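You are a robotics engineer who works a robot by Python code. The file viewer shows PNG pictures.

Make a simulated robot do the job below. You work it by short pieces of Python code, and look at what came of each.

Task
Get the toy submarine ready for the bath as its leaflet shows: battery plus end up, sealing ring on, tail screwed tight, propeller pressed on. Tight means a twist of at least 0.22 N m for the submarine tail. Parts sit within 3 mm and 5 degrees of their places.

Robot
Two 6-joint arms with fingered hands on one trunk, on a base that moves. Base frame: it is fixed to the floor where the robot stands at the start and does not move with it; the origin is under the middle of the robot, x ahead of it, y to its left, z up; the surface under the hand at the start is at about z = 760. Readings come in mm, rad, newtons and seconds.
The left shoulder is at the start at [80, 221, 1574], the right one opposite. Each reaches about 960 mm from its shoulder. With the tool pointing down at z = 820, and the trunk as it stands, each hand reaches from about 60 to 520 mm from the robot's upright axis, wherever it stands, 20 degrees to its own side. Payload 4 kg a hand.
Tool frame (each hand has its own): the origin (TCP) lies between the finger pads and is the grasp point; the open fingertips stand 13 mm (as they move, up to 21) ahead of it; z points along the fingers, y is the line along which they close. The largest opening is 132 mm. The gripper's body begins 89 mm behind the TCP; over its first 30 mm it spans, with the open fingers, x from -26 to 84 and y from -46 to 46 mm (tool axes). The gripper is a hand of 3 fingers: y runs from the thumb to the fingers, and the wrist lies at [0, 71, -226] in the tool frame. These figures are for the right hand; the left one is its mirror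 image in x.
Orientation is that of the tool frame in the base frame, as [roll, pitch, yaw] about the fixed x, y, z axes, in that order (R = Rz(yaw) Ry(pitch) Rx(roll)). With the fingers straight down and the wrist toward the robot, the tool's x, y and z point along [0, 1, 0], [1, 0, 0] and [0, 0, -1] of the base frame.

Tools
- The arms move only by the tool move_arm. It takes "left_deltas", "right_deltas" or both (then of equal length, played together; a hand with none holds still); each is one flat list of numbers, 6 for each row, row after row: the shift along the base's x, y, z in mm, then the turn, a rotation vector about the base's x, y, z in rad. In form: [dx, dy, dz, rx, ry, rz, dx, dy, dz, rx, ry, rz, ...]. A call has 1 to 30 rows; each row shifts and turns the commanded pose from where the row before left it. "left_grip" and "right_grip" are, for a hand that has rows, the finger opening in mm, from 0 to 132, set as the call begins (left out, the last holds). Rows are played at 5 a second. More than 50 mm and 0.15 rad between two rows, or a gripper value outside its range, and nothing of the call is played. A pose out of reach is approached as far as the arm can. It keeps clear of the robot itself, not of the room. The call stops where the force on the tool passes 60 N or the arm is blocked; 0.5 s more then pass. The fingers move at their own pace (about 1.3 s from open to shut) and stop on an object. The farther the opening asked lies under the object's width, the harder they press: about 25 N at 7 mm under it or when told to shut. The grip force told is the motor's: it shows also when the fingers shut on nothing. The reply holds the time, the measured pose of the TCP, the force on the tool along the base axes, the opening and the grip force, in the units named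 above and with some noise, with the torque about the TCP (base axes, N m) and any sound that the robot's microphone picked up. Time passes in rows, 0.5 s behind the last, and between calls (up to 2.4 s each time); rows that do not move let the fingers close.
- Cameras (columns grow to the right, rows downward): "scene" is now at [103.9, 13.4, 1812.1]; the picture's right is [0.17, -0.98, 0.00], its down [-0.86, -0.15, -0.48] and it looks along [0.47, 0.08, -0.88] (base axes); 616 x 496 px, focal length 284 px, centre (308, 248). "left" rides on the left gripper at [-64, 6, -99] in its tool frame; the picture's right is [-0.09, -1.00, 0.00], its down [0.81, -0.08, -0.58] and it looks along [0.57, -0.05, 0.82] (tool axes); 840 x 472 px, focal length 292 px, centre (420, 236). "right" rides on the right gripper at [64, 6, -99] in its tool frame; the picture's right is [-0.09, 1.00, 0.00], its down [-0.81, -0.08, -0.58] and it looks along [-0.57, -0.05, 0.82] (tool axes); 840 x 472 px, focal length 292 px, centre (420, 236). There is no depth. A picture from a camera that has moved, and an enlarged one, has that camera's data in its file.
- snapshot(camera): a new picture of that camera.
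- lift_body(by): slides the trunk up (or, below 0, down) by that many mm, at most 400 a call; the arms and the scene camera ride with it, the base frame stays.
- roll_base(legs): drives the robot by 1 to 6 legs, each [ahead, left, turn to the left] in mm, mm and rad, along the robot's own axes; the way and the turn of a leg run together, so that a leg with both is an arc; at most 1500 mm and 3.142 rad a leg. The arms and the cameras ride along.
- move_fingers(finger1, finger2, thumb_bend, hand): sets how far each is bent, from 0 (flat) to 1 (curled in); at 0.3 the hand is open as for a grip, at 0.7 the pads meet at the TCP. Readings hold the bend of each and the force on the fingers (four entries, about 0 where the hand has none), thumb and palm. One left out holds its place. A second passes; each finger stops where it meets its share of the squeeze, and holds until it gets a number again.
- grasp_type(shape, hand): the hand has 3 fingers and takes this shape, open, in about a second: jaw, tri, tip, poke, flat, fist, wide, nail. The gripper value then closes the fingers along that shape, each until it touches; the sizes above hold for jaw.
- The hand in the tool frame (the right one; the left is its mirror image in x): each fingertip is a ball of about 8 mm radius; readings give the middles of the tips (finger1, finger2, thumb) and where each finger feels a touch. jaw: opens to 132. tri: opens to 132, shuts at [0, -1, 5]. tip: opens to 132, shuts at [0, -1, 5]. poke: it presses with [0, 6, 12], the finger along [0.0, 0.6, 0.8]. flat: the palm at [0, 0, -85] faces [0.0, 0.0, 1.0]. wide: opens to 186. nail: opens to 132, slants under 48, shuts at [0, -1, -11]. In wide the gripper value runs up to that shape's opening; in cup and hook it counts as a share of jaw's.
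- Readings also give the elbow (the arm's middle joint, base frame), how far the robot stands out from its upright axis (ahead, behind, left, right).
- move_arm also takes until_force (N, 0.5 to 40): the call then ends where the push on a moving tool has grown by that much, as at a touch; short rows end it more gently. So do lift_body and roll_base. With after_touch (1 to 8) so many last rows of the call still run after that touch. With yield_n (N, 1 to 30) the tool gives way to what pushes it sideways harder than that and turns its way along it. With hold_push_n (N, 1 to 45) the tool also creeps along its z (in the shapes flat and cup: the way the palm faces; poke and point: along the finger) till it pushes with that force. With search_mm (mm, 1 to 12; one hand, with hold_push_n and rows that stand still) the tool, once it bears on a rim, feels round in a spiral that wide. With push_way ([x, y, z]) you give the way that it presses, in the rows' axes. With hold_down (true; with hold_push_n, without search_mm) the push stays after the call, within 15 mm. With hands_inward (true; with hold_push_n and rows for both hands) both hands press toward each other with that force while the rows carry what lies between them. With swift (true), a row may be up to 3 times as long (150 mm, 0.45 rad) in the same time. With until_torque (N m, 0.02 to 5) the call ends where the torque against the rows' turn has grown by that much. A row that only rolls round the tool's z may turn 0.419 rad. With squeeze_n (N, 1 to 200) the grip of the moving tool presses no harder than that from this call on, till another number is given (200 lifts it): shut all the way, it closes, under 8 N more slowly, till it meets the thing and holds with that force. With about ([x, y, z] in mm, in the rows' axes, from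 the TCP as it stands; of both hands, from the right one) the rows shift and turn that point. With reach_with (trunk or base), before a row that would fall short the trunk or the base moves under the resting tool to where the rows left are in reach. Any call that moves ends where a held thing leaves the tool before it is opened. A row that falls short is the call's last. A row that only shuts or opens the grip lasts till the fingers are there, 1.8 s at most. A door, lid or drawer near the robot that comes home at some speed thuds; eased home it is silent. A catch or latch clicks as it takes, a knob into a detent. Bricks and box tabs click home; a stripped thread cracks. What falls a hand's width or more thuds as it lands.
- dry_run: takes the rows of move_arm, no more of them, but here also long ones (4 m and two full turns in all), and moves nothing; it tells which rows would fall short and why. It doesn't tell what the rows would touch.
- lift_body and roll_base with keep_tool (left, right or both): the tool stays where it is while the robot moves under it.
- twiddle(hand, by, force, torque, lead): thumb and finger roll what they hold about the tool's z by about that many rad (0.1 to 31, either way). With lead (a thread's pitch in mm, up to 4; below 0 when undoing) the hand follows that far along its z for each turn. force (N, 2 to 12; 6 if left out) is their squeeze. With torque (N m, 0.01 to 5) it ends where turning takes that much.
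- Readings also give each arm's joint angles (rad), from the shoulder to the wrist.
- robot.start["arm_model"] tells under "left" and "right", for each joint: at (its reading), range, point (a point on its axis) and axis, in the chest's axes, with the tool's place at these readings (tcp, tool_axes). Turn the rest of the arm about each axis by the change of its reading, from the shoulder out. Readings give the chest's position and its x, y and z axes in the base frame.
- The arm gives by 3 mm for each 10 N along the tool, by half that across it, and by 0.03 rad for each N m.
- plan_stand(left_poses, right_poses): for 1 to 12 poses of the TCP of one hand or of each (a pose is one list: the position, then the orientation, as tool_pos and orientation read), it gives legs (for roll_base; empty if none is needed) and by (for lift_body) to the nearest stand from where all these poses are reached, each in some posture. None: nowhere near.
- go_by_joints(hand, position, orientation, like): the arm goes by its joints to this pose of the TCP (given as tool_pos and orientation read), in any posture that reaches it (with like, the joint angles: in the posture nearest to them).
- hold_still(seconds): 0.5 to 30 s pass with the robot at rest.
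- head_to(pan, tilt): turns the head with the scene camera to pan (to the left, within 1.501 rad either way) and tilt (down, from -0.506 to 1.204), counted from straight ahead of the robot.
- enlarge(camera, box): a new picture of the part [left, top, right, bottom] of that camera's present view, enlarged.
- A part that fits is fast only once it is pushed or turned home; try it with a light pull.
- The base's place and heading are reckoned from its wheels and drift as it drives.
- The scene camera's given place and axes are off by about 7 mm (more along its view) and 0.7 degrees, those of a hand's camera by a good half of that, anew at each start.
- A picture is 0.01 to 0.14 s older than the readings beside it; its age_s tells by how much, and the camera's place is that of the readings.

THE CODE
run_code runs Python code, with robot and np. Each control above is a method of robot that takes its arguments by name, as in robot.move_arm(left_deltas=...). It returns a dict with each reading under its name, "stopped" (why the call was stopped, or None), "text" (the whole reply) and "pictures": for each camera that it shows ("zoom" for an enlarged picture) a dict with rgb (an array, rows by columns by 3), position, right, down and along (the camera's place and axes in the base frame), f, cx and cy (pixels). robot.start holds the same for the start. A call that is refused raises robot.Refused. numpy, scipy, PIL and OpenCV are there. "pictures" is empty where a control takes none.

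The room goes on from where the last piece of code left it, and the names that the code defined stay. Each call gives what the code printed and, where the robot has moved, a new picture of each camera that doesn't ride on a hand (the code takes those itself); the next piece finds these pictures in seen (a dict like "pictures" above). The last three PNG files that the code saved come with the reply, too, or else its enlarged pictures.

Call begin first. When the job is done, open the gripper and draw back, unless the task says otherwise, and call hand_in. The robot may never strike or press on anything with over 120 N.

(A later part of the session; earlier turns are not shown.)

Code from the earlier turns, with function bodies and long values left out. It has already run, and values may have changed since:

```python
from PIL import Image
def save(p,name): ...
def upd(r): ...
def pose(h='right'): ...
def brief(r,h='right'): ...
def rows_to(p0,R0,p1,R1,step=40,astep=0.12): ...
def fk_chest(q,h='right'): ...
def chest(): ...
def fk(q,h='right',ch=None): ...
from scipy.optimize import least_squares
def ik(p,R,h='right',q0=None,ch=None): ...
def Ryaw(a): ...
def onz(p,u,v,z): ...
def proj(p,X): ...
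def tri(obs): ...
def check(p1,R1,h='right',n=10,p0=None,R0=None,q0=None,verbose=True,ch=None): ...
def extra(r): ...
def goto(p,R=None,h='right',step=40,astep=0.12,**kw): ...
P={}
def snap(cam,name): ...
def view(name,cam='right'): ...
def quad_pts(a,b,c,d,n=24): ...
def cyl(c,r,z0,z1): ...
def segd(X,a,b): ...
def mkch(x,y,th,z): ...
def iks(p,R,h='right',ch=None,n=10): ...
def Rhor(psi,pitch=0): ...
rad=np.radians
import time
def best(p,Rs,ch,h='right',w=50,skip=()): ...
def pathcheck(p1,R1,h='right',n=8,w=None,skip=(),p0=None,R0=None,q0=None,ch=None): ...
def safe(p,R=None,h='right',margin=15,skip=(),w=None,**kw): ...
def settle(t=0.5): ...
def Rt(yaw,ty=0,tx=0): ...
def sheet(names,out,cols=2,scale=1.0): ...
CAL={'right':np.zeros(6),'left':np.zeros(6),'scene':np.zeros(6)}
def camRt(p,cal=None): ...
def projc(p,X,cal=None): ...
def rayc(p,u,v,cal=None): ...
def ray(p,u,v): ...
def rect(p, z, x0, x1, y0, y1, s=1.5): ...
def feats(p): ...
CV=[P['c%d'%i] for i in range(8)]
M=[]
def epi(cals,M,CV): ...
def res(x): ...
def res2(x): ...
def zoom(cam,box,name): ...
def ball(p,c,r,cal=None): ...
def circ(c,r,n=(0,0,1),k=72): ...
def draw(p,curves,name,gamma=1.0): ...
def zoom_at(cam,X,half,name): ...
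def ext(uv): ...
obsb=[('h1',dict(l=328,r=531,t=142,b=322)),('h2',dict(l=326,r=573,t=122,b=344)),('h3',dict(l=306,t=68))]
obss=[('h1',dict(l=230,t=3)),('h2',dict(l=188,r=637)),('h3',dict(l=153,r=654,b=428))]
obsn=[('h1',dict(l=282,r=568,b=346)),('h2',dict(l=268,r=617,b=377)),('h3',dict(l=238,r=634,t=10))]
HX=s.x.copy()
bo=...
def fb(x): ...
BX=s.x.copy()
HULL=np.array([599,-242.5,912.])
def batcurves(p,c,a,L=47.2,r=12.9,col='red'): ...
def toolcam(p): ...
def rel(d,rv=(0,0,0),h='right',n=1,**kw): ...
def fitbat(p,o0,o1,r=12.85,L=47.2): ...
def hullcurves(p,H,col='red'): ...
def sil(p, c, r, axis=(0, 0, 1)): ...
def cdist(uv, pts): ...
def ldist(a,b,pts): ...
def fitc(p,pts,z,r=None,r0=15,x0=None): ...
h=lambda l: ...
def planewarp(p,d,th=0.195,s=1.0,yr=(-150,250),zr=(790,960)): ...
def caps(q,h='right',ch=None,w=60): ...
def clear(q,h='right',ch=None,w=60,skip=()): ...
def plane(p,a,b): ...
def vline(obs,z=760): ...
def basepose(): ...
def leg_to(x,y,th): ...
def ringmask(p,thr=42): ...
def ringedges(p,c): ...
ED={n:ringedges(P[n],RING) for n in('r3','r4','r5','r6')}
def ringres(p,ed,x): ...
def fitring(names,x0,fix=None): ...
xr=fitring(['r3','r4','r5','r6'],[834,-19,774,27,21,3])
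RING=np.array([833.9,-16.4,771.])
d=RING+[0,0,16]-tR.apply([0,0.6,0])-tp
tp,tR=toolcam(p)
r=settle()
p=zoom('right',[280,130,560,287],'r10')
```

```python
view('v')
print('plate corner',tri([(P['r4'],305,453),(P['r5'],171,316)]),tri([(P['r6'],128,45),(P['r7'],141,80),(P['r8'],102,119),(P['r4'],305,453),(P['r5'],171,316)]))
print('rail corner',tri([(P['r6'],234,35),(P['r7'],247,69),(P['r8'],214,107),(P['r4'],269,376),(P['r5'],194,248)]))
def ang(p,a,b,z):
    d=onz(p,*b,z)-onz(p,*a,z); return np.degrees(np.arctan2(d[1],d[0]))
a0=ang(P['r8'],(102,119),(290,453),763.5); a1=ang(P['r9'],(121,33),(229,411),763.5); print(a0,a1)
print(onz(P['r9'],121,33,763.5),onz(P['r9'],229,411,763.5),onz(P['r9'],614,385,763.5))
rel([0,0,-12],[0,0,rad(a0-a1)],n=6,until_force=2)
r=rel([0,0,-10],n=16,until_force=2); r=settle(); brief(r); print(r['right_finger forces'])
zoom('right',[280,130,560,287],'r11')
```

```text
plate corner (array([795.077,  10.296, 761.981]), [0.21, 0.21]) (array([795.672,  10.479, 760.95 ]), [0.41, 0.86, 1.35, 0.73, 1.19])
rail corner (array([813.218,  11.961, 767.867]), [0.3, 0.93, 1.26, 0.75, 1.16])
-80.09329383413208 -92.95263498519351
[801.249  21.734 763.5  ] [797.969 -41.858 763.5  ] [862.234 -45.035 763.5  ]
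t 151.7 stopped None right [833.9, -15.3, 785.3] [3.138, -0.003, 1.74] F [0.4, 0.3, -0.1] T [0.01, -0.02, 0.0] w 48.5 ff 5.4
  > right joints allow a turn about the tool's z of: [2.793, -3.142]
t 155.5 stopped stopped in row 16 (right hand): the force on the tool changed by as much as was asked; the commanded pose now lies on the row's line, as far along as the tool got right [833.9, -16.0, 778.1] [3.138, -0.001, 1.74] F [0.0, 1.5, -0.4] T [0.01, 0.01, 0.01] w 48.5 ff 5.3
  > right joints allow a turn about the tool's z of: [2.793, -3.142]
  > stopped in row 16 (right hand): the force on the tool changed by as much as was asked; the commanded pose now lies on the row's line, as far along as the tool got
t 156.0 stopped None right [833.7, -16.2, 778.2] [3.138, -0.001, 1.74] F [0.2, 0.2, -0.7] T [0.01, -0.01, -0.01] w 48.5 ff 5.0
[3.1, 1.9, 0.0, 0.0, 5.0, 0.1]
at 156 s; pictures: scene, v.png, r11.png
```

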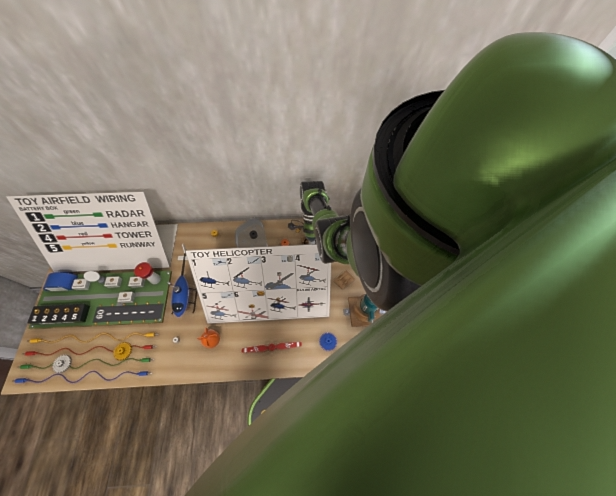

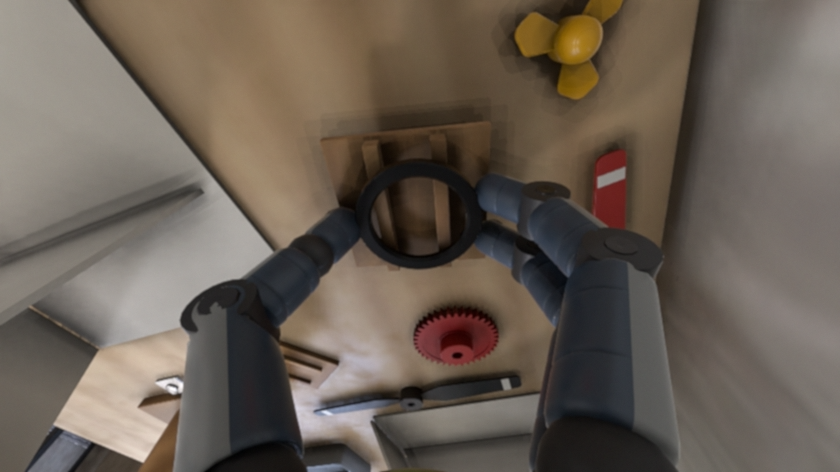

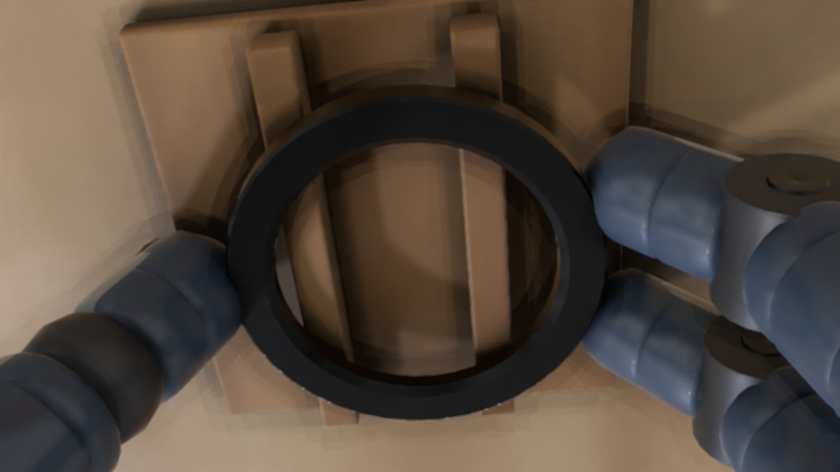

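```python
rel([0,0,-0.9],n=2)
r=rel([0,0,0],n=3,right_grip=62); r=settle(); brief(r)
p=zoom('right',[280,130,560,287],'r12'); print(toolcam(p)[0])
rel([0,0,2.2],n=2)
r=rel([0,0,0],n=4,right_grip=0,squeeze_n=5); r=settle(); brief(r); print(r['right_fingertips'],r['right_finger forces'])
p=zoom('right',[280,130,560,287],'r13'); print(toolcam(p)[0])
r=rel([0,0,10],n=5); r=settle(); print(r['right_fingertips'],r['right_finger forces'])
p=zoom('right',[280,130,560,287],'r14')
```

```text
t 156.6 stopped None right [833.8, -15.8, 778.2] [3.136, -0.003, 1.74] F [-0.3, -0.7, 2.1] T [0.03, -0.08, -0.01] w 48.5 ff 4.9
  > right joints allow a turn about the tool's z of: [2.793, -3.142]
t 158.2 stopped None right [833.5, -15.6, 777.6] [3.138, -0.001, 1.74] F [-0.7, 0.4, -0.1] T [-0.02, 0.0, 0.03] w 62.6 ff 0.1
  > right joints allow a turn about the tool's z of: [2.793, -3.142]
t 158.7 stopped None right [833.6, -15.6, 777.6] [3.138, -0.001, 1.74] F [-0.8, -0.2, -0.4] T [-0.03, -0.01, -0.02] w 62.6 ff 0.1
[834.845 -16.357 776.707]
t 159.4 stopped None right [833.2, -15.6, 777.4] [3.138, -0.001, 1.74] F [0.5, -0.3, 0.1] T [0.02, -0.03, 0.02] w 62.6 ff 0.0
  > right joints allow a turn about the tool's z of: [2.793, -3.142]
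t 160.7 stopped None right [833.7, -15.9, 777.8] [3.138, -0.001, 1.74] F [-0.4, -0.3, 0.2] T [-0.02, 0.01, 0.0] w 47.8 ff 5.2
  > right joints allow a turn about the tool's z of: [2.793, -3.142]
t 161.2 stopped None right [833.6, -17.4, 779.2] [3.138, -0.001, 1.74] F [-1.1, -0.3, -0.2] T [0.01, 0.01, -0.02] w 47.8 ff 4.8
[[12.3, 32.0, 5.1], [-12.8, 31.4, 4.8], [-0.3, -33.1, 4.0]] [2.5, 2.1, 0.0, 0.0, 5.2, 0.0]
[834.1   -16.612 778.411]
t 162.7 stopped None right [833.5, -15.2, 787.8] [3.138, -0.001, 1.74] F [-0.1, -0.2, -0.1] T [0.02, 0.04, -0.02] w 47.8 ff 4.7
  > right joints allow a turn about the tool's z of: [2.793, -3.142]
[[12.3, 32.0, 5.1], [-12.8, 31.4, 4.8], [-0.3, -33.1, 4.0]] [2.7, 2.4, 0.0, 0.1, 4.8, 0.0]
at 163 s; pictures: scene, r12.png, r13.png, r14.png
```

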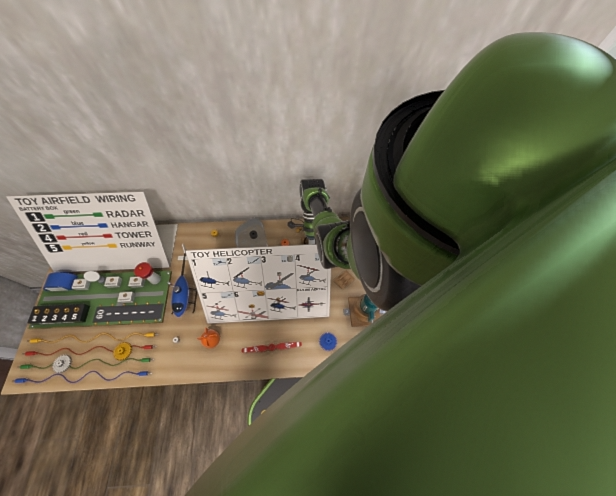

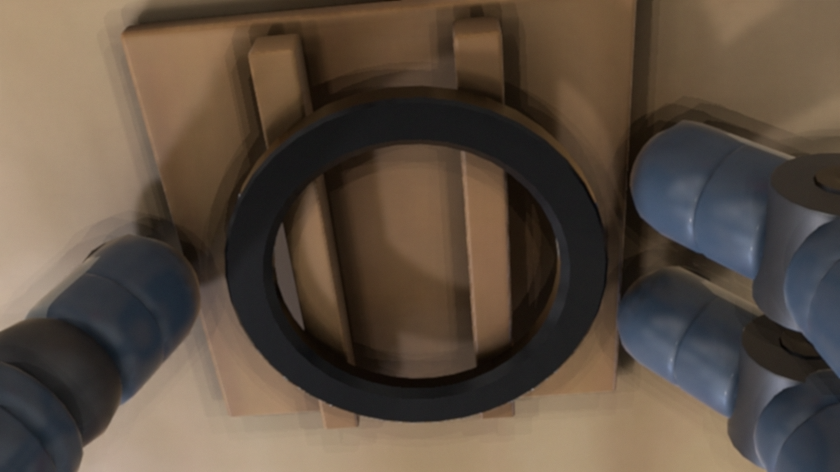

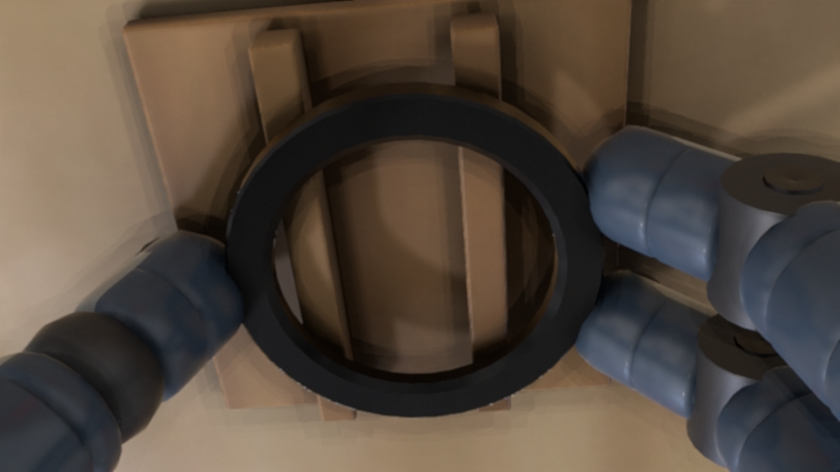

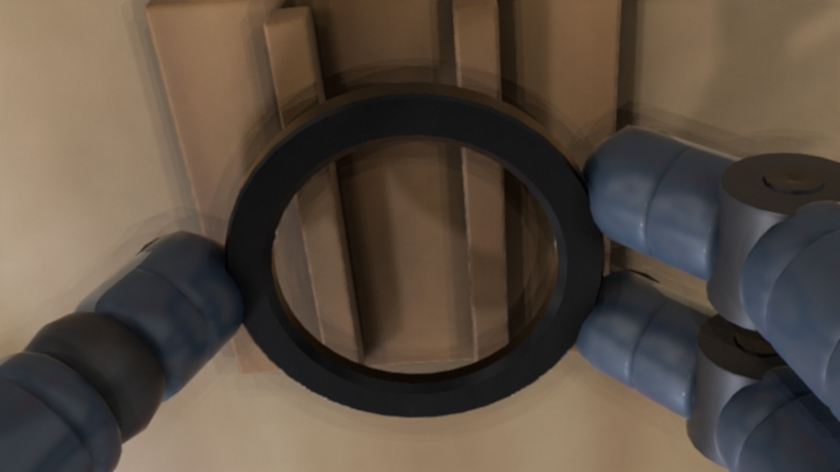

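```python
safe([834,-19,815],Rt(-3),step=15,astep=0.08)
safe([835,-21,860],Rt(-55),step=20,astep=0.1); view('v')
safe([830,-60,950],Rt(-90),step=25)
r=safe([810,-140,1050],Rt(-105,0),step=25); print(r['right_finger forces'])
b=basepose(); q=np.array(r['right_joint angles'])
for s_ in np.linspace(0,1,5):
    x=b+(np.array([110,-40,0.196])-b)*s_; ch=mkch(x[0]-4,x[1],x[2],1525)
    q,e=ik(*pose(),'right',q,ch); print(x,q,round(e,1),clear(q,'right',ch,70))
ch=mkch(106,-40,0.196,1560)
for a in range(-180,181,30):
    ss=iks([599,-242,915],Rt(a),ch=ch,n=5); ss=sorted(ss,key=lambda q:abs(q[4]))[:1]
    print(a,ss,[clear(q,ch=ch,skip=('hull',))[0] for q in ss])
```

```text
t 164.5 stopped None right [833.0, -19.6, 815.9] [-3.136, -0.005, 1.523] F [-1.3, -0.3, -0.3] T [0.03, -0.02, 0.0] w 47.8 ff 4.9
  > right joints allow a turn about the tool's z of: [2.618, -3.316]
t 167.0 stopped None right [836.3, -20.4, 860.2] [3.14, -0.004, 0.606] F [0.0, 0.2, -0.6] T [0.03, 0.01, 0.02] w 47.8 ff 4.5
  > right joints allow a turn about the tool's z of: [1.745, -0.524]
t 168.8 stopped None right [830.0, -60.0, 949.7] [3.141, 0.003, 0.006] F [-0.5, 0.7, 0.3] T [0.0, 0.01, 0.03] w 47.8 ff 5.0
  > right joints allow a turn about the tool's z of: [1.222, -0.524]
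t 170.5 stopped None right [810.6, -138.7, 1049.8] [-3.141, 0.004, -0.263] F [0.2, 1.1, -0.7] T [-0.04, 0.01, 0.0] w 47.8 ff 5.3
  > right joints allow a turn about the tool's z of: [1.047, -0.175]
[2.5, 2.1, 0.0, 0.0, 4.8, 0.0]
[ 230.    -112.       1.008] [ 1.139 -0.049  0.     2.105  0.726 -1.862  1.991] 0.0 [(94, 'f1', 'sub'), (104, 'th', 'heli')]
[200.    -94.      0.805] [ 0.85   0.06   0.     1.982  0.699 -1.801  2.042] 0.0 [(94, 'f1', 'sub'), (104, 'th', 'heli')]
[170.    -76.      0.602] [ 0.588  0.194  0.     1.812  0.677 -1.74   2.061] 0.0 [(94, 'f1', 'sub'), (104, 'th', 'heli')]
[140.    -58.      0.399] [ 0.351  0.353  0.     1.586  0.662 -1.668  2.044] 0.0 [(94, 'f1', 'sub'), (104, 'th', 'heli')]
[110.    -40.      0.196] [ 0.135  0.543  0.     1.284  0.656 -1.572  1.985] 0.0 [(94, 'f1', 'sub'), (104, 'th', 'heli')]
-180 [] []
-150 [array([ 0.31 , -0.179,  0.   ,  1.73 ,  0.467, -1.013,  2.364])] [(103, 'thb', 'heli')]
-120 [array([ 0.377, -0.101,  0.   ,  1.655,  0.669, -1.342,  1.829])] [(82, 'thb', 'heli')]
-90 [array([ 0.385, -0.003,  0.   ,  1.552,  0.686, -1.677,  1.413])] [(88, 'thb', 'heli')]
-60 [array([ 0.346,  0.088,  0.   ,  1.446,  0.571, -1.955,  1.002])] [(112, 'th', 'heli')]
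-30 [] []
0 [] []
30 [] []
60 [array([ 0.047,  0.087,  0.   ,  1.446, -0.574, -1.954, -1.002])] [(82, 'f1b', 'heli')]
90 [array([ 0.008, -0.004,  0.   ,  1.552, -0.689, -1.676, -1.413])] [(83, 'f2b', 'heli')]
120 [array([ 0.016, -0.102,  0.   ,  1.655, -0.671, -1.341, -1.829])] [(103, 'f2', 'heli')]
150 [array([ 0.083, -0.179,  0.   ,  1.73 , -0.469, -1.012, -2.365])] [(118, 'f2', 'heli')]
180 [] []
at 170 s; pictures: scene, v.png
```

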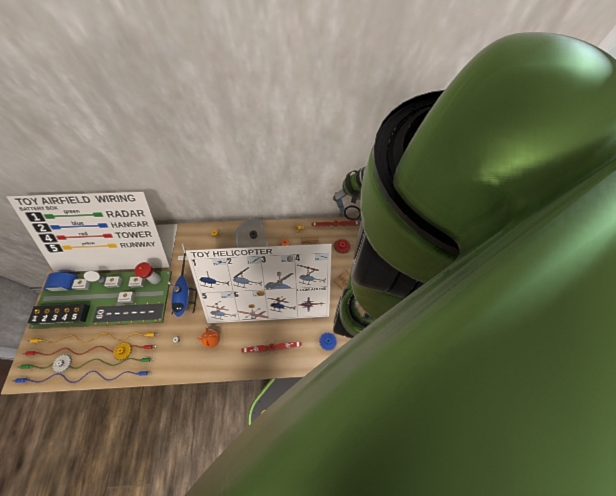

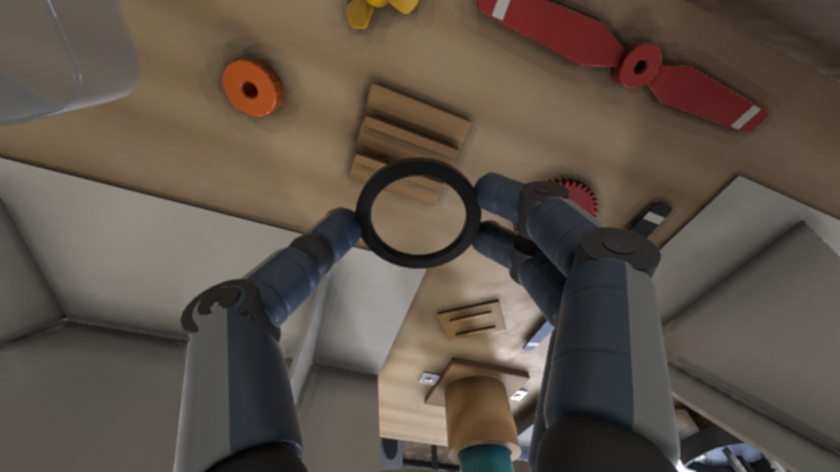

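```python
r=upd(robot.roll_base(legs=[leg_to(120,-40,0.196)],keep_tool='right')); brief(r); extra(r); print(basepose(),r['right_finger forces'])
safe([660,-242,1010],Rt(-105),step=25)
r=upd(robot.roll_base(legs=[leg_to(20,-20,0.196)],keep_tool='right')); brief(r); extra(r); print(basepose(),r['right_finger forces'])
r=upd(robot.head_to(pan=-0.45,tilt=1.0))
safe([599,-242,975],Rt(-105),step=20); settle()
view('v'); zoom('right',[280,90,560,290],'g1')
```

```text
t 177.5 stopped None right [811.7, -133.3, 1049.4] [-3.14, 0.0, -0.26] F [-0.2, 0.5, -0.3] T [0.01, -0.02, 0.01] w 48.7 ff 5.4
[116.5   -37.      0.206] [2.8, 2.4, 0.1, 0.1, 5.1, 0.0]
t 179.7 stopped None right [659.5, -244.3, 1010.7] [-3.138, 0.0, -0.26] F [0.4, 0.1, 0.1] T [0.01, 0.0, 0.01] w 48.7 ff 4.8
  > right joints allow a turn about the tool's z of: [1.047, -0.349]
t 182.4 stopped None right [658.2, -243.5, 1011.0] [3.14, -0.002, -0.258] F [0.0, 0.3, 0.1] T [0.02, 0.0, 0.02] w 47.7 ff 5.0
[ 19.3   -24.1     0.194] [2.7, 2.1, 0.0, 0.0, 4.5, 0.0]
t 184.9 stopped None right [599.6, -241.0, 976.4] [3.14, -0.004, -0.258] F [1.0, 0.2, -0.5] T [0.0, -0.02, 0.01] w 47.7 ff 4.6
  > right joints allow a turn about the tool's z of: [1.222, -0.524]
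at 185 s; pictures: scene, v.png, g1.png
```

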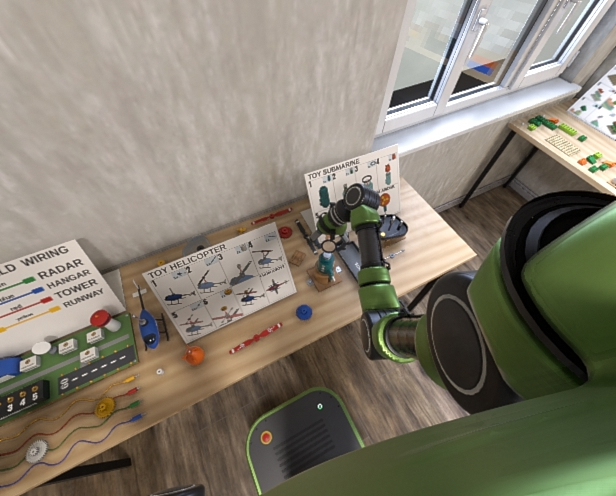

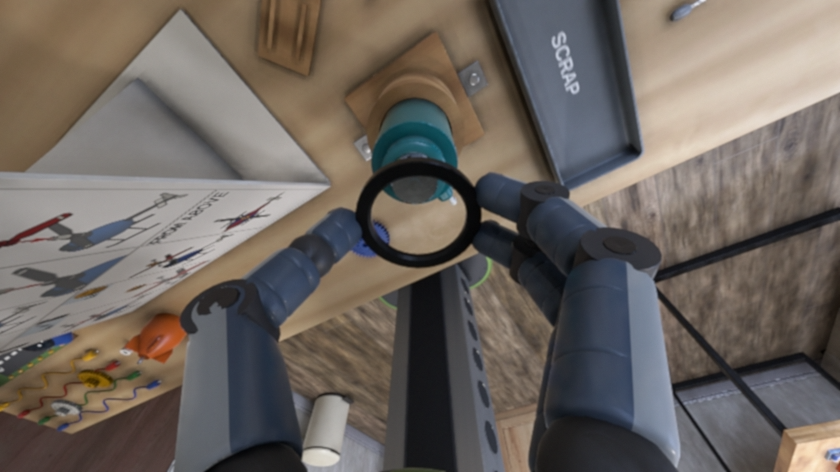

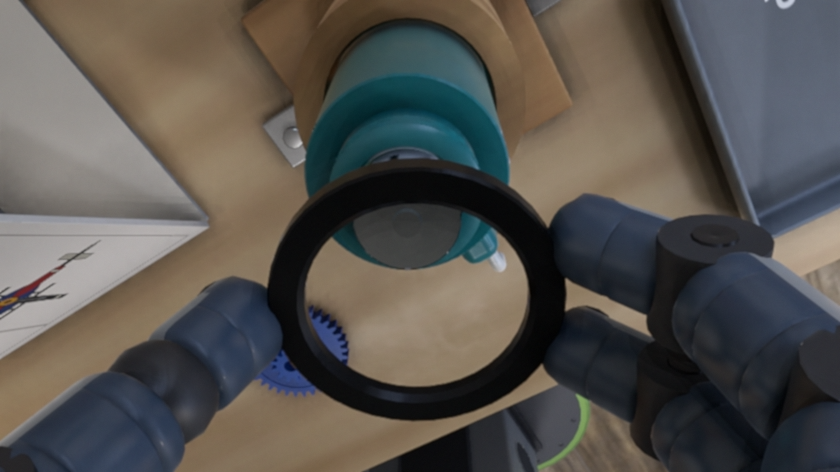

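```python
names=['h1','h2','h3','i1','b1','b2','b3','b4']
def sub(c): CAL['right']=c
cal0=CAL['right'].copy()
def joint(x):
    c=x[:6]; dv=x[6:54].reshape(8,6); dn=dict(zip(names,x[54:54+48].reshape(8,6))); H=x[102:109]; B=x[109:115]
    out=[epi([c+k for k in dv],M,CV)/0.6,c[:3]/2.5,c[3:]/0.005,(dv[:,:3]/0.7).ravel(),(dv[:,3:]/0.0015).ravel()]
    for n in names: out+=[dn[n][:3]/0.7,dn[n][3:]/0.0015]
    for obs,z,r in((obsb,H[2],H[3]),(obss,H[4],H[5]),(obsn,H[2]-2,H[6])):
        for n,o in obs:
            e=ext(projc(P[n],circ([H[0],H[1],z],r,k=120),c+dn[n])); out.append(np.array([e[k]-o[k] for k in o])/2.5)
    sub(c+dn['i1']); p=P['i1']; X=np.array([H[0],H[1],H[4]]); a0=sil(p,X,H[5]); a1=sil(p,X-[0,0,20],H[5])
    out.append(np.array([(np.linalg.norm(onz(p,u,v,H[4])[:2]-H[:2])-H[5])*1.6 for u,v in [(300,226),(400,221),(500,207)]]+ldist(a0[0],a1[0],[(115,0),(161,188)])+ldist(a0[1],a1[1],[(668,0),(663,140)]))/1.5)
    cc=B[:3]; a=np.array([np.cos(B[3]),np.sin(B[3]),0])
    for n,pts in list(bo.items())+[('b4',[(272,52),(471,30),(321,374),(492,357)])]:
        sub(c+dn[n]); 
        for k,sg in ((0,-1),(2,1)):
            uv=sil(P[n],cc+sg*B[4]/2*a,B[5],a); out.append((uv-np.array(pts[k:k+2])).ravel()/2.5)
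    return np.concatenate(out)
x0=np.r_[cal0,np.zeros(96),HX,BX]
xs=np.r_[np.tile([1,1,1,.003,.003,.003],17),np.ones(7),[1,1,1,.01,1,1]]
t0=time.time()
def jac_ls(f,x0,xs,**kw):
    s=least_squares(lambda y:f(x0+(y-1)*xs),np.ones(len(x0)),diff_step=1e-3,**kw); return x0+(s.x-1)*xs,s
xj,s=jac_ls(joint,x0,xs,loss='soft_l1',max_nfev=25)
sub(cal0); print(time.time()-t0); print('cal',xj[:6],'sd',np.sqrt(np.diag(np.linalg.pinv(s.jac.T@s.jac)))[:6]*xs[:6]); print('hull',xj[102:109],'bat',xj[109:115]); print(xj[54:102].reshape(8,6))
```

```text
19.702245473861694
cal [ 0.744 -2.313 -3.619 -0.005  0.001 -0.007] sd [0.988 0.718 1.495 0.002 0.002 0.003]
hull [ 599.692 -242.673  915.325   14.223  899.793   27.437   19.997] bat [ 706.308 -163.801  776.634    2.407   47.38    12.906]
[[-0.111  0.244 -0.03  -0.    -0.     0.   ]
 [ 0.231  0.183 -0.041 -0.     0.     0.   ]
 [-0.146 -0.061  0.102  0.    -0.    -0.   ]
 [-0.137 -0.033 -0.149  0.    -0.    -0.   ]
 [ 0.272  0.062  0.152 -0.     0.001  0.   ]
 [-0.298 -0.126 -0.006  0.    -0.     0.   ]
 [-0.119  0.085 -0.032 -0.    -0.    -0.   ]
 [ 0.162 -0.157 -0.16   0.     0.    -0.   ]]
at 185 s; pictures: none, as the robot has not moved
```

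```python
CAL['right']=xj[:6].copy()
r=upd(robot.lift_body(by=1575-chest()[0][2],keep_tool='right')); brief(r); print(chest()[0])
safe([599,-242,950],Rt(-105),step=15,skip=('hull',)); settle(); zoom('right',[280,110,560,310],'g2')
print(pathcheck([599,-242,945],Rt(-30),skip=('hull',)))
r=safe([599,-242,945],Rt(-30),step=15,astep=0.1,skip=('hull',)); settle(); zoom('right',[280,110,560,310],'g3')
sp=zoom_at('scene',HULL+[0,0,10],22,'s1')
```

```text
t 186.8 stopped None right [598.7, -240.9, 973.4] [3.14, -0.002, -0.258] F [-0.1, 0.2, 0.7] T [-0.03, -0.02, 0.03] w 47.7 ff 5.0
[  20.8  -22.1 1572.1]
t 187.7 stopped None right [599.8, -242.7, 952.2] [3.139, -0.006, -0.268] F [0.6, 0.5, 0.2] T [0.02, -0.03, 0.03] w 47.7 ff 4.6
  > right joints allow a turn about the tool's z of: [1.222, -0.873]
(array([ 0.311,  0.421,  0.   ,  1.016,  0.396, -2.007,  0.644]), np.float64(11.513990806848016), (104, 'thb', 'heli'))
Traceback (most recent call last):
  File "code53", line 6, in <module>
    r=safe([599,-242,945],Rt(-30),step=15,astep=0.1,skip=('hull',)); settle(); zoom('right',[280,110,560,310],'g3')
  File "code20", line 16, in safe
    raise Exception('unsafe %s err %.1f clear %s q %s'%(p,e,c,q))
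Exception: unsafe [599, -242, 945] err 11.5 clear (104, 'thb', 'heli') q [ 0.311  0.421  0.     1.016  0.396 -2.007  0.644]
at 188 s; pictures: scene, g2.png
```

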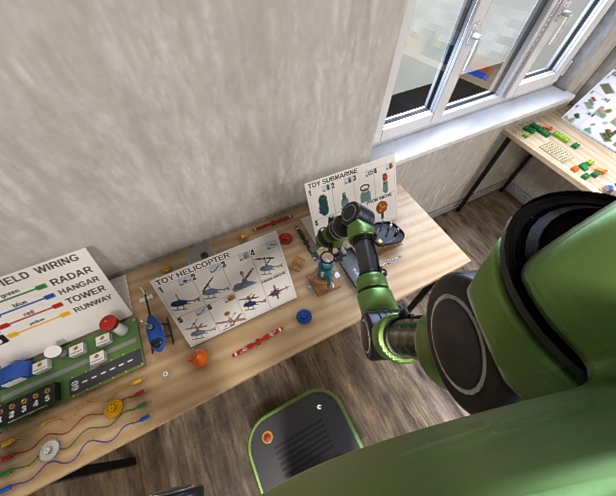

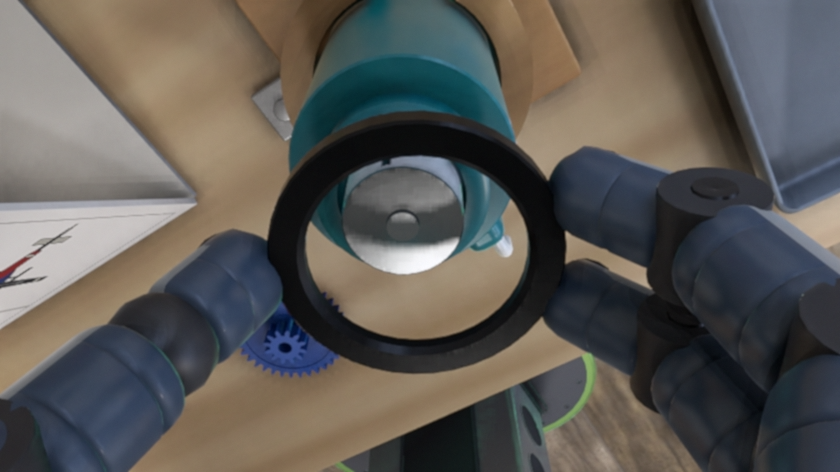

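```python
def ring_sil(p,c,n,ro=26.6,ri=20.6,t=1.3):
    o=np.vstack([projc(p,circ(c+s_*t*n,ro,n,120)) for s_ in(-1,1)]); i=[ext(projc(p,circ(c+s_*t*n,ri,n,120))) for s_ in(-1,1)]
    return ext(o),dict(l=max(e['l'] for e in i),r=min(e['r'] for e in i),t=max(e['t'] for e in i),b=min(e['b'] for e in i))
p=P['g2']; tp,tR=toolcam(p)
def f(x):
    eo,ei=ring_sil(p,tp+tR.apply(x[:3]),tR.apply([0,0,1.]),26.6,x[3],x[4])
    return np.array([eo[k]-v for k,v in dict(l=268,r=567,t=112,b=374).items()]+[ei[k]-v for k,v in dict(l=305,r=528,t=155,b=340).items()])
xx,s=jac_ls(f,np.array([0,0,6,20.6,1.3]),np.ones(5)); print('ring in tool',xx,s.fun.round(1)); rt=xx[:3]
print('ring world',tp+tR.apply(rt))
def fitE(p,o,z=None,r=None,x0=(599,-242,900,27)):
    def f(x):
        e=ext(projc(p,circ([x[0],x[1],z if z else x[2]],r if r else x[2],k=200))); return np.array([e[k]-o[k] for k in o]+([0*x[2]] if z and r else []))
    xx,s=jac_ls(f,np.array([x0[0],x0[1],x0[3] if (z and not r) else x0[2]],float),np.ones(3)); return xx,s.fun.round(1)
print('batt top',fitE(p,dict(l=342,r=462,t=167,b=275),r=12.9,x0=(599,-242,928,13)))
print('shoulder',fitc(p,[(289,165),(293,130),(312,95),(350,66),(400,55),(450,63),(490,88),(512,125)],899.8,r0=27))
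print('shoulder g1',fitc(P['g1'],[(305,175),(309,140),(327,107),(360,83),(410,73),(455,83),(490,112),(508,155)],899.8,r0=27))
```

```text
ring in tool [ 1.984  0.254  5.255 20.355  1.476] [-0.6 -0.4 -0.2 -0.6  0.2  0.9  0.7 -0. ]
ring world [ 601.657 -243.834  947.163]
batt top (array([ 597.281, -238.693,  924.123]), array([-0.6,  0.6,  0.7, -0.7]))
shoulder (array([ 597.975, -239.035,   27.797]), np.float64(0.31))
shoulder g1 (array([ 598.816, -238.705,   27.254]), np.float64(0.24))
at 188 s; pictures: none, as the robot has not moved
```

```python
HULL=np.array([598.2,-238.9,915.3])
rel([-3.5,4.9,-8],n=2); r=rel([0,0,-17],n=5,until_force=2.5); settle()
p=zoom('right',[310,140,530,290],'g4'); tp,tR=toolcam(p); print(tp+tR.apply(rt))
def hullcurves(p,H,col='red'):
    return [(projc(p,circ(H,14.2)),col),(projc(p,circ(H-[0,0,2],20.0)),col),(projc(p,circ(H-[0,0,15.5],27.45)),col)]
draw(p,hullcurves(p,HULL),'a',0.7)
sp=zoom_at('scene',HULL+[0,0,5],18,'s1')
```

```text
t 189.1 stopped None right [595.9, -239.5, 943.4] [3.139, -0.006, -0.268] F [0.8, -0.8, -0.1] T [0.01, 0.02, 0.02] w 47.7 ff 4.9
  > right joints allow a turn about the tool's z of: [1.222, -0.873]
t 191.4 stopped None right [595.9, -238.8, 925.9] [3.139, -0.006, -0.268] F [-0.2, -0.2, 0.4] T [0.03, -0.02, 0.03] w 47.7 ff 5.3
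  > right joints allow a turn about the tool's z of: [1.222, -1.047]
[ 595.628 -239.886  921.613]
at 192 s; pictures: scene, g4.png, a.png, s1.png
```

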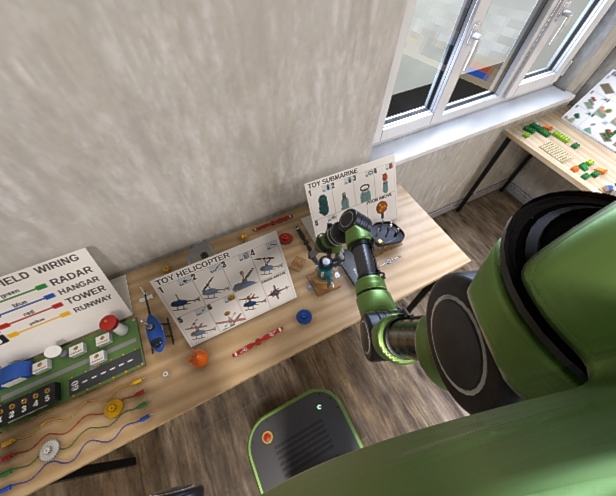

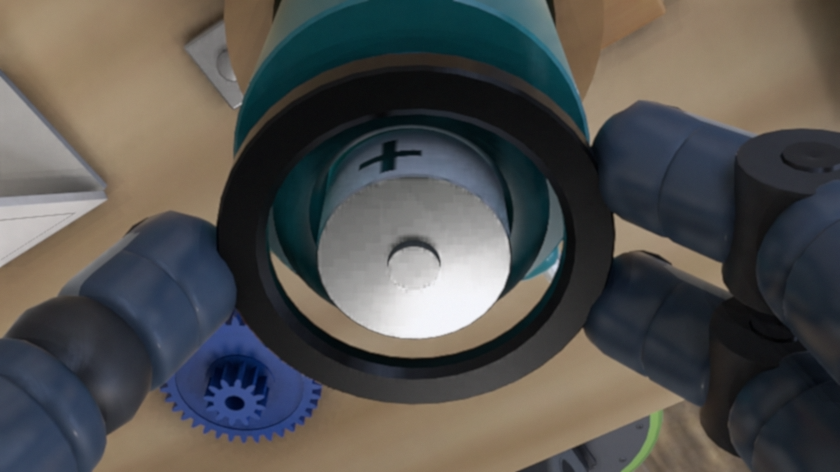

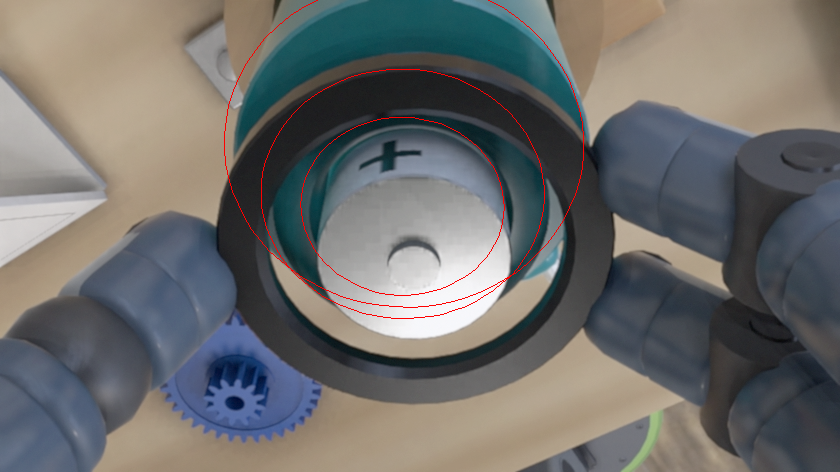

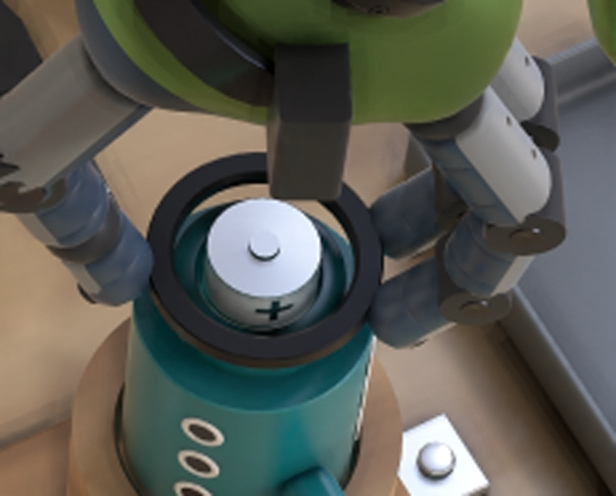

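```python
a=np.asarray(sp['rgb']).astype(float); Image.fromarray((255*(a/255)**0.65).astype(np.uint8)).resize((1232,992),Image.BICUBIC).save('b.png')
sh=fitc(p,[(234,150),(243,100),(275,45),(315,12),(589,135),(575,75),(545,30),(505,3)],899.8,r=27.45,x0=[598,-239]); print('hand shoulder',sh)
print('hand bore',fitc(p,[(310,210),(330,155),(412,124),(490,160),(513,215)],915.3,r=14.2,x0=[598,-239]))
print('hand batt',fitE(p,dict(l=318,r=511,t=177,b=339),r=12.9,x0=(599,-242,928,13)))
def fitringz(p,eo_,ei_,z):
    def f(x):
        eo,ei=ring_sil(p,np.array([x[0],x[1],z]),np.array([0,0,1.]),26.6,20.4,1.45)
        return np.array([eo[k]-v for k,v in eo_.items()]+[ei[k]-v for k,v in ei_.items()])
    xx,s=jac_ls(f,np.array([598,-239.]),np.ones(2)); return xx,s.fun.round(1)
for z in (920,921.6,923):
    print(z,'hand',fitringz(p,dict(l=217,r=615,t=52,b=404),{},z),'scene',fitringz(sp,dict(l=147,r=382,t=152,b=368),dict(l=173,r=355,t=183,b=336),z))
print('scene shoulder',fitc(sp,[(150,355),(200,397),(255,411),(320,398),(365,355)],899.8,r=27.45,x0=[598,-239]))
print('scene batt',fitE(sp,dict(l=206,r=321,t=198,b=299),z=927,r=12.9,x0=(599,-242,928,13)))
```

```text
hand shoulder (array([ 597.412, -240.195]), np.float64(0.64))
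hand bore (array([ 597.075, -239.557]), np.float64(0.25))
hand batt (array([ 594.943, -239.436,  923.902]), array([ 0.2, -0.2, -0.2,  0.2]))
920 hand (array([ 595.084, -239.696]), array([ 2.3, -2.3,  2.3, -4.5])) scene (array([ 598.78 , -228.422]), array([-0.6,  0.4,  2.6, -2.5,  1.3, -1. ,  1.3, -1.2]))
921.6 hand (array([ 595.788, -239.968]), array([-0.5,  0.5,  0.9, -1.3])) scene (array([ 597.931, -228.076]), array([-0.8,  0.6,  2.4, -2.3,  1.1, -0.9,  1.2, -1. ]))
923 hand (array([ 596.401, -240.204]), array([-3.1,  3.1, -0.3,  1.6])) scene (array([ 597.189, -227.774]), array([-1. ,  0.8,  2.2, -2.2,  1. , -0.7,  1.1, -0.9]))
scene shoulder (array([ 598.076, -227.416]), np.float64(0.35))
scene batt (array([ 597.7  , -227.533,  928.   ]), array([ 0.1, -0.1,  0.7, -0.6,  0. ]))
at 192 s; pictures: b.png
```

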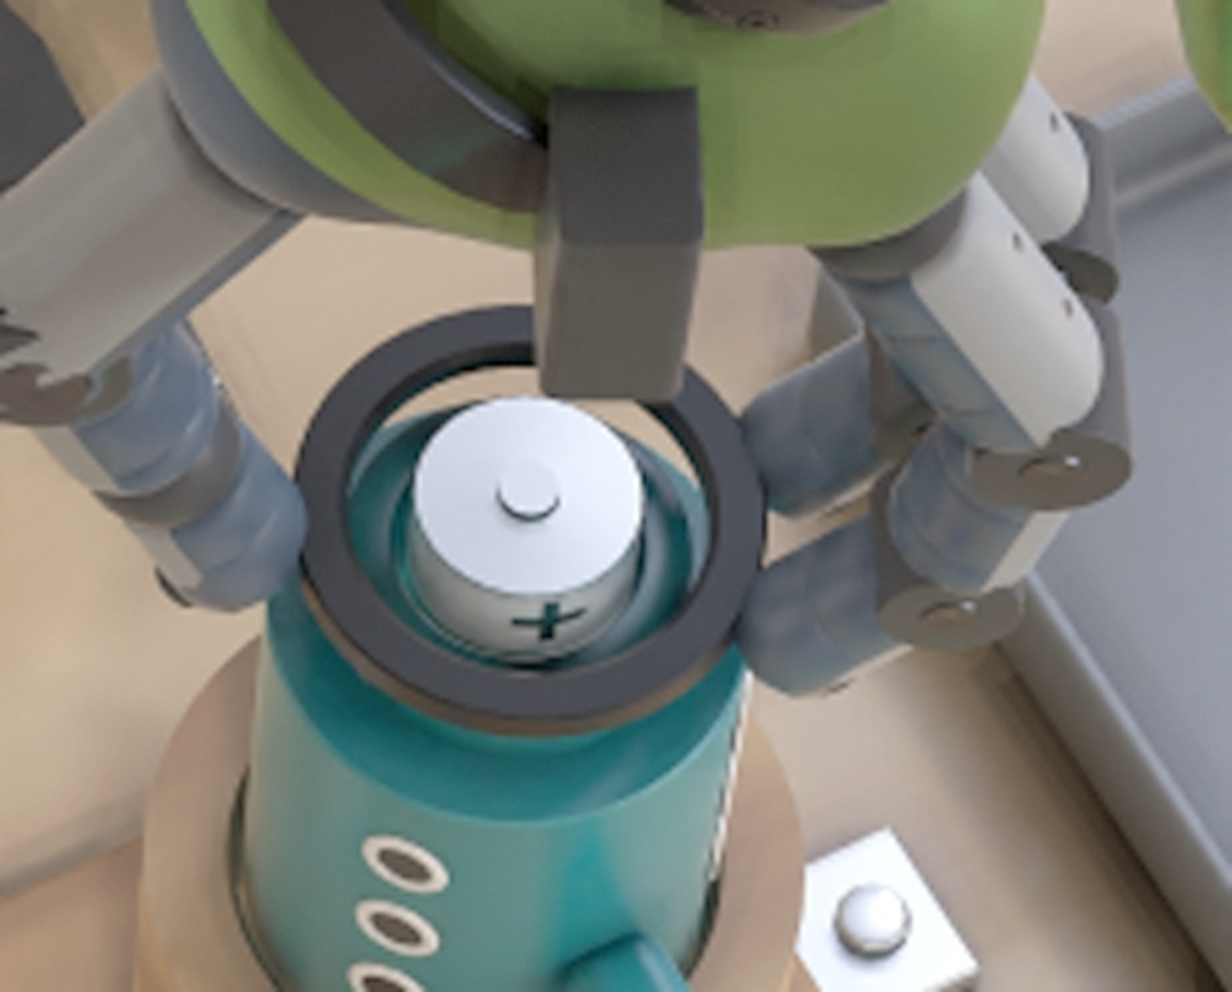

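```python
rel([0.9,0.3,0],n=2); settle()
r=rel([0,0,-21],n=21,until_force=2.5); r=settle(); brief(r); print(r['right_finger forces'],r['right_fingertips'])
p=zoom('right',[310,140,530,290],'g5'); tp,tR=toolcam(p); print(tp+tR.apply(rt))
sp=zoom_at('scene',HULL+[0,0,-5],18,'s1')
```

```text
t 192.5 stopped None right [594.7, -237.5, 926.6] [3.139, -0.006, -0.268] F [0.2, -0.2, -0.4] T [0.0, 0.01, -0.01] w 47.7 ff 5.1
  > right joints allow a turn about the tool's z of: [1.222, -1.222]
t 198.0 stopped stopped in row 21 (right hand): the force on the tool changed by as much as was asked; the commanded pose now lies on the row's line, as far along as the tool got right [595.0, -239.6, 908.1] [3.139, -0.006, -0.268] F [-0.2, 0.2, 1.6] T [0.03, 0.0, 0.03] w 47.6 ff 5.3
  > right joints allow a turn about the tool's z of: [1.222, -4.712]
  > stopped in row 21 (right hand): the force on the tool changed by as much as was asked; the commanded pose now lies on the row's line, as far along as the tool got
t 198.5 stopped None right [595.3, -239.4, 907.8] [3.139, -0.006, -0.268] F [0.3, 0.4, 1.2] T [0.02, 0.0, 0.01] w 47.4 ff 4.9
[2.5, 2.2, 0.0, 0.1, 4.5, 0.1] [[12.2, 32.2, 4.9], [-12.0, 31.2, 4.7], [0.0, -32.6, 4.1]]
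[ 597.967 -239.522  902.348]
at 198 s; pictures: scene, g5.png, s1.png
```

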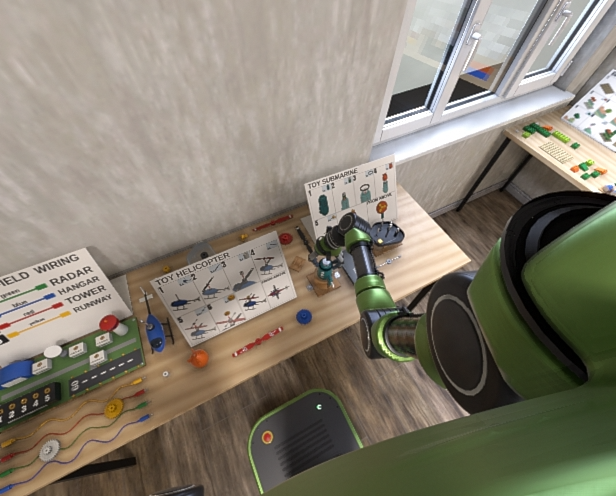

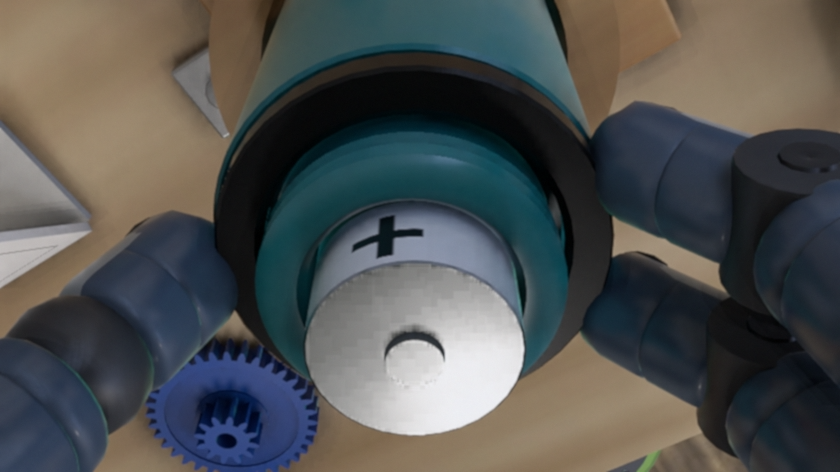

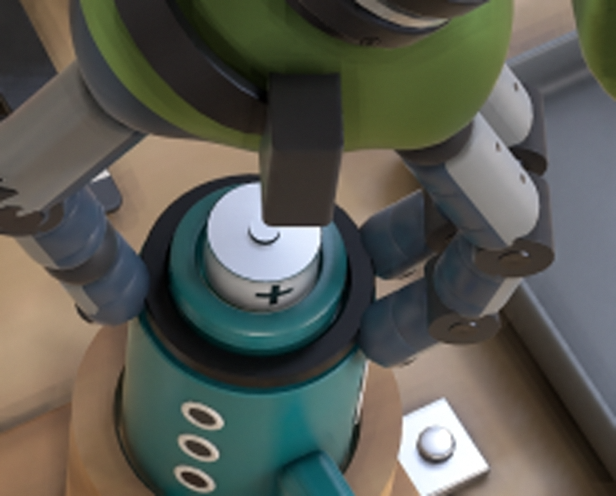

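```python
rel([0,0,0],n=3,right_grip=75); settle()
rel([0,0,45],n=3,squeeze_n=200); settle()
zoom('right',[330,90,500,210],'g6')
safe([560,-300,1000],Rt(-120))
sp=zoom_at('scene',HULL+[0,0,-5],18,'s1')
TAIL=np.array([423,270,790.])
zoom_at('scene',TAIL,25,'s2')
```

```text
t 200.1 stopped None right [596.0, -238.3, 907.1] [3.139, -0.006, -0.268] F [-0.4, 0.4, 1.2] T [-0.01, 0.01, 0.01] w 74.3 ff 0.1
  > right joints allow a turn about the tool's z of: [1.222, -4.712]
t 201.6 stopped None right [595.6, -238.6, 953.5] [-3.136, 0.002, -0.266] F [0.1, -0.1, 0.4] T [0.03, 0.03, 0.03] w 74.3 ff 0.0
  > right joints allow a turn about the tool's z of: [1.222, -0.873]
t 203.2 stopped None right [559.8, -298.4, 999.7] [-3.14, -0.001, -0.526] F [-0.1, 0.1, -0.1] T [0.02, 0.01, -0.01] w 74.3 ff 0.2
  > right joints allow a turn about the tool's z of: [1.047, -0.698]
at 203 s; pictures: scene, g6.png, s1.png, s2.png
```

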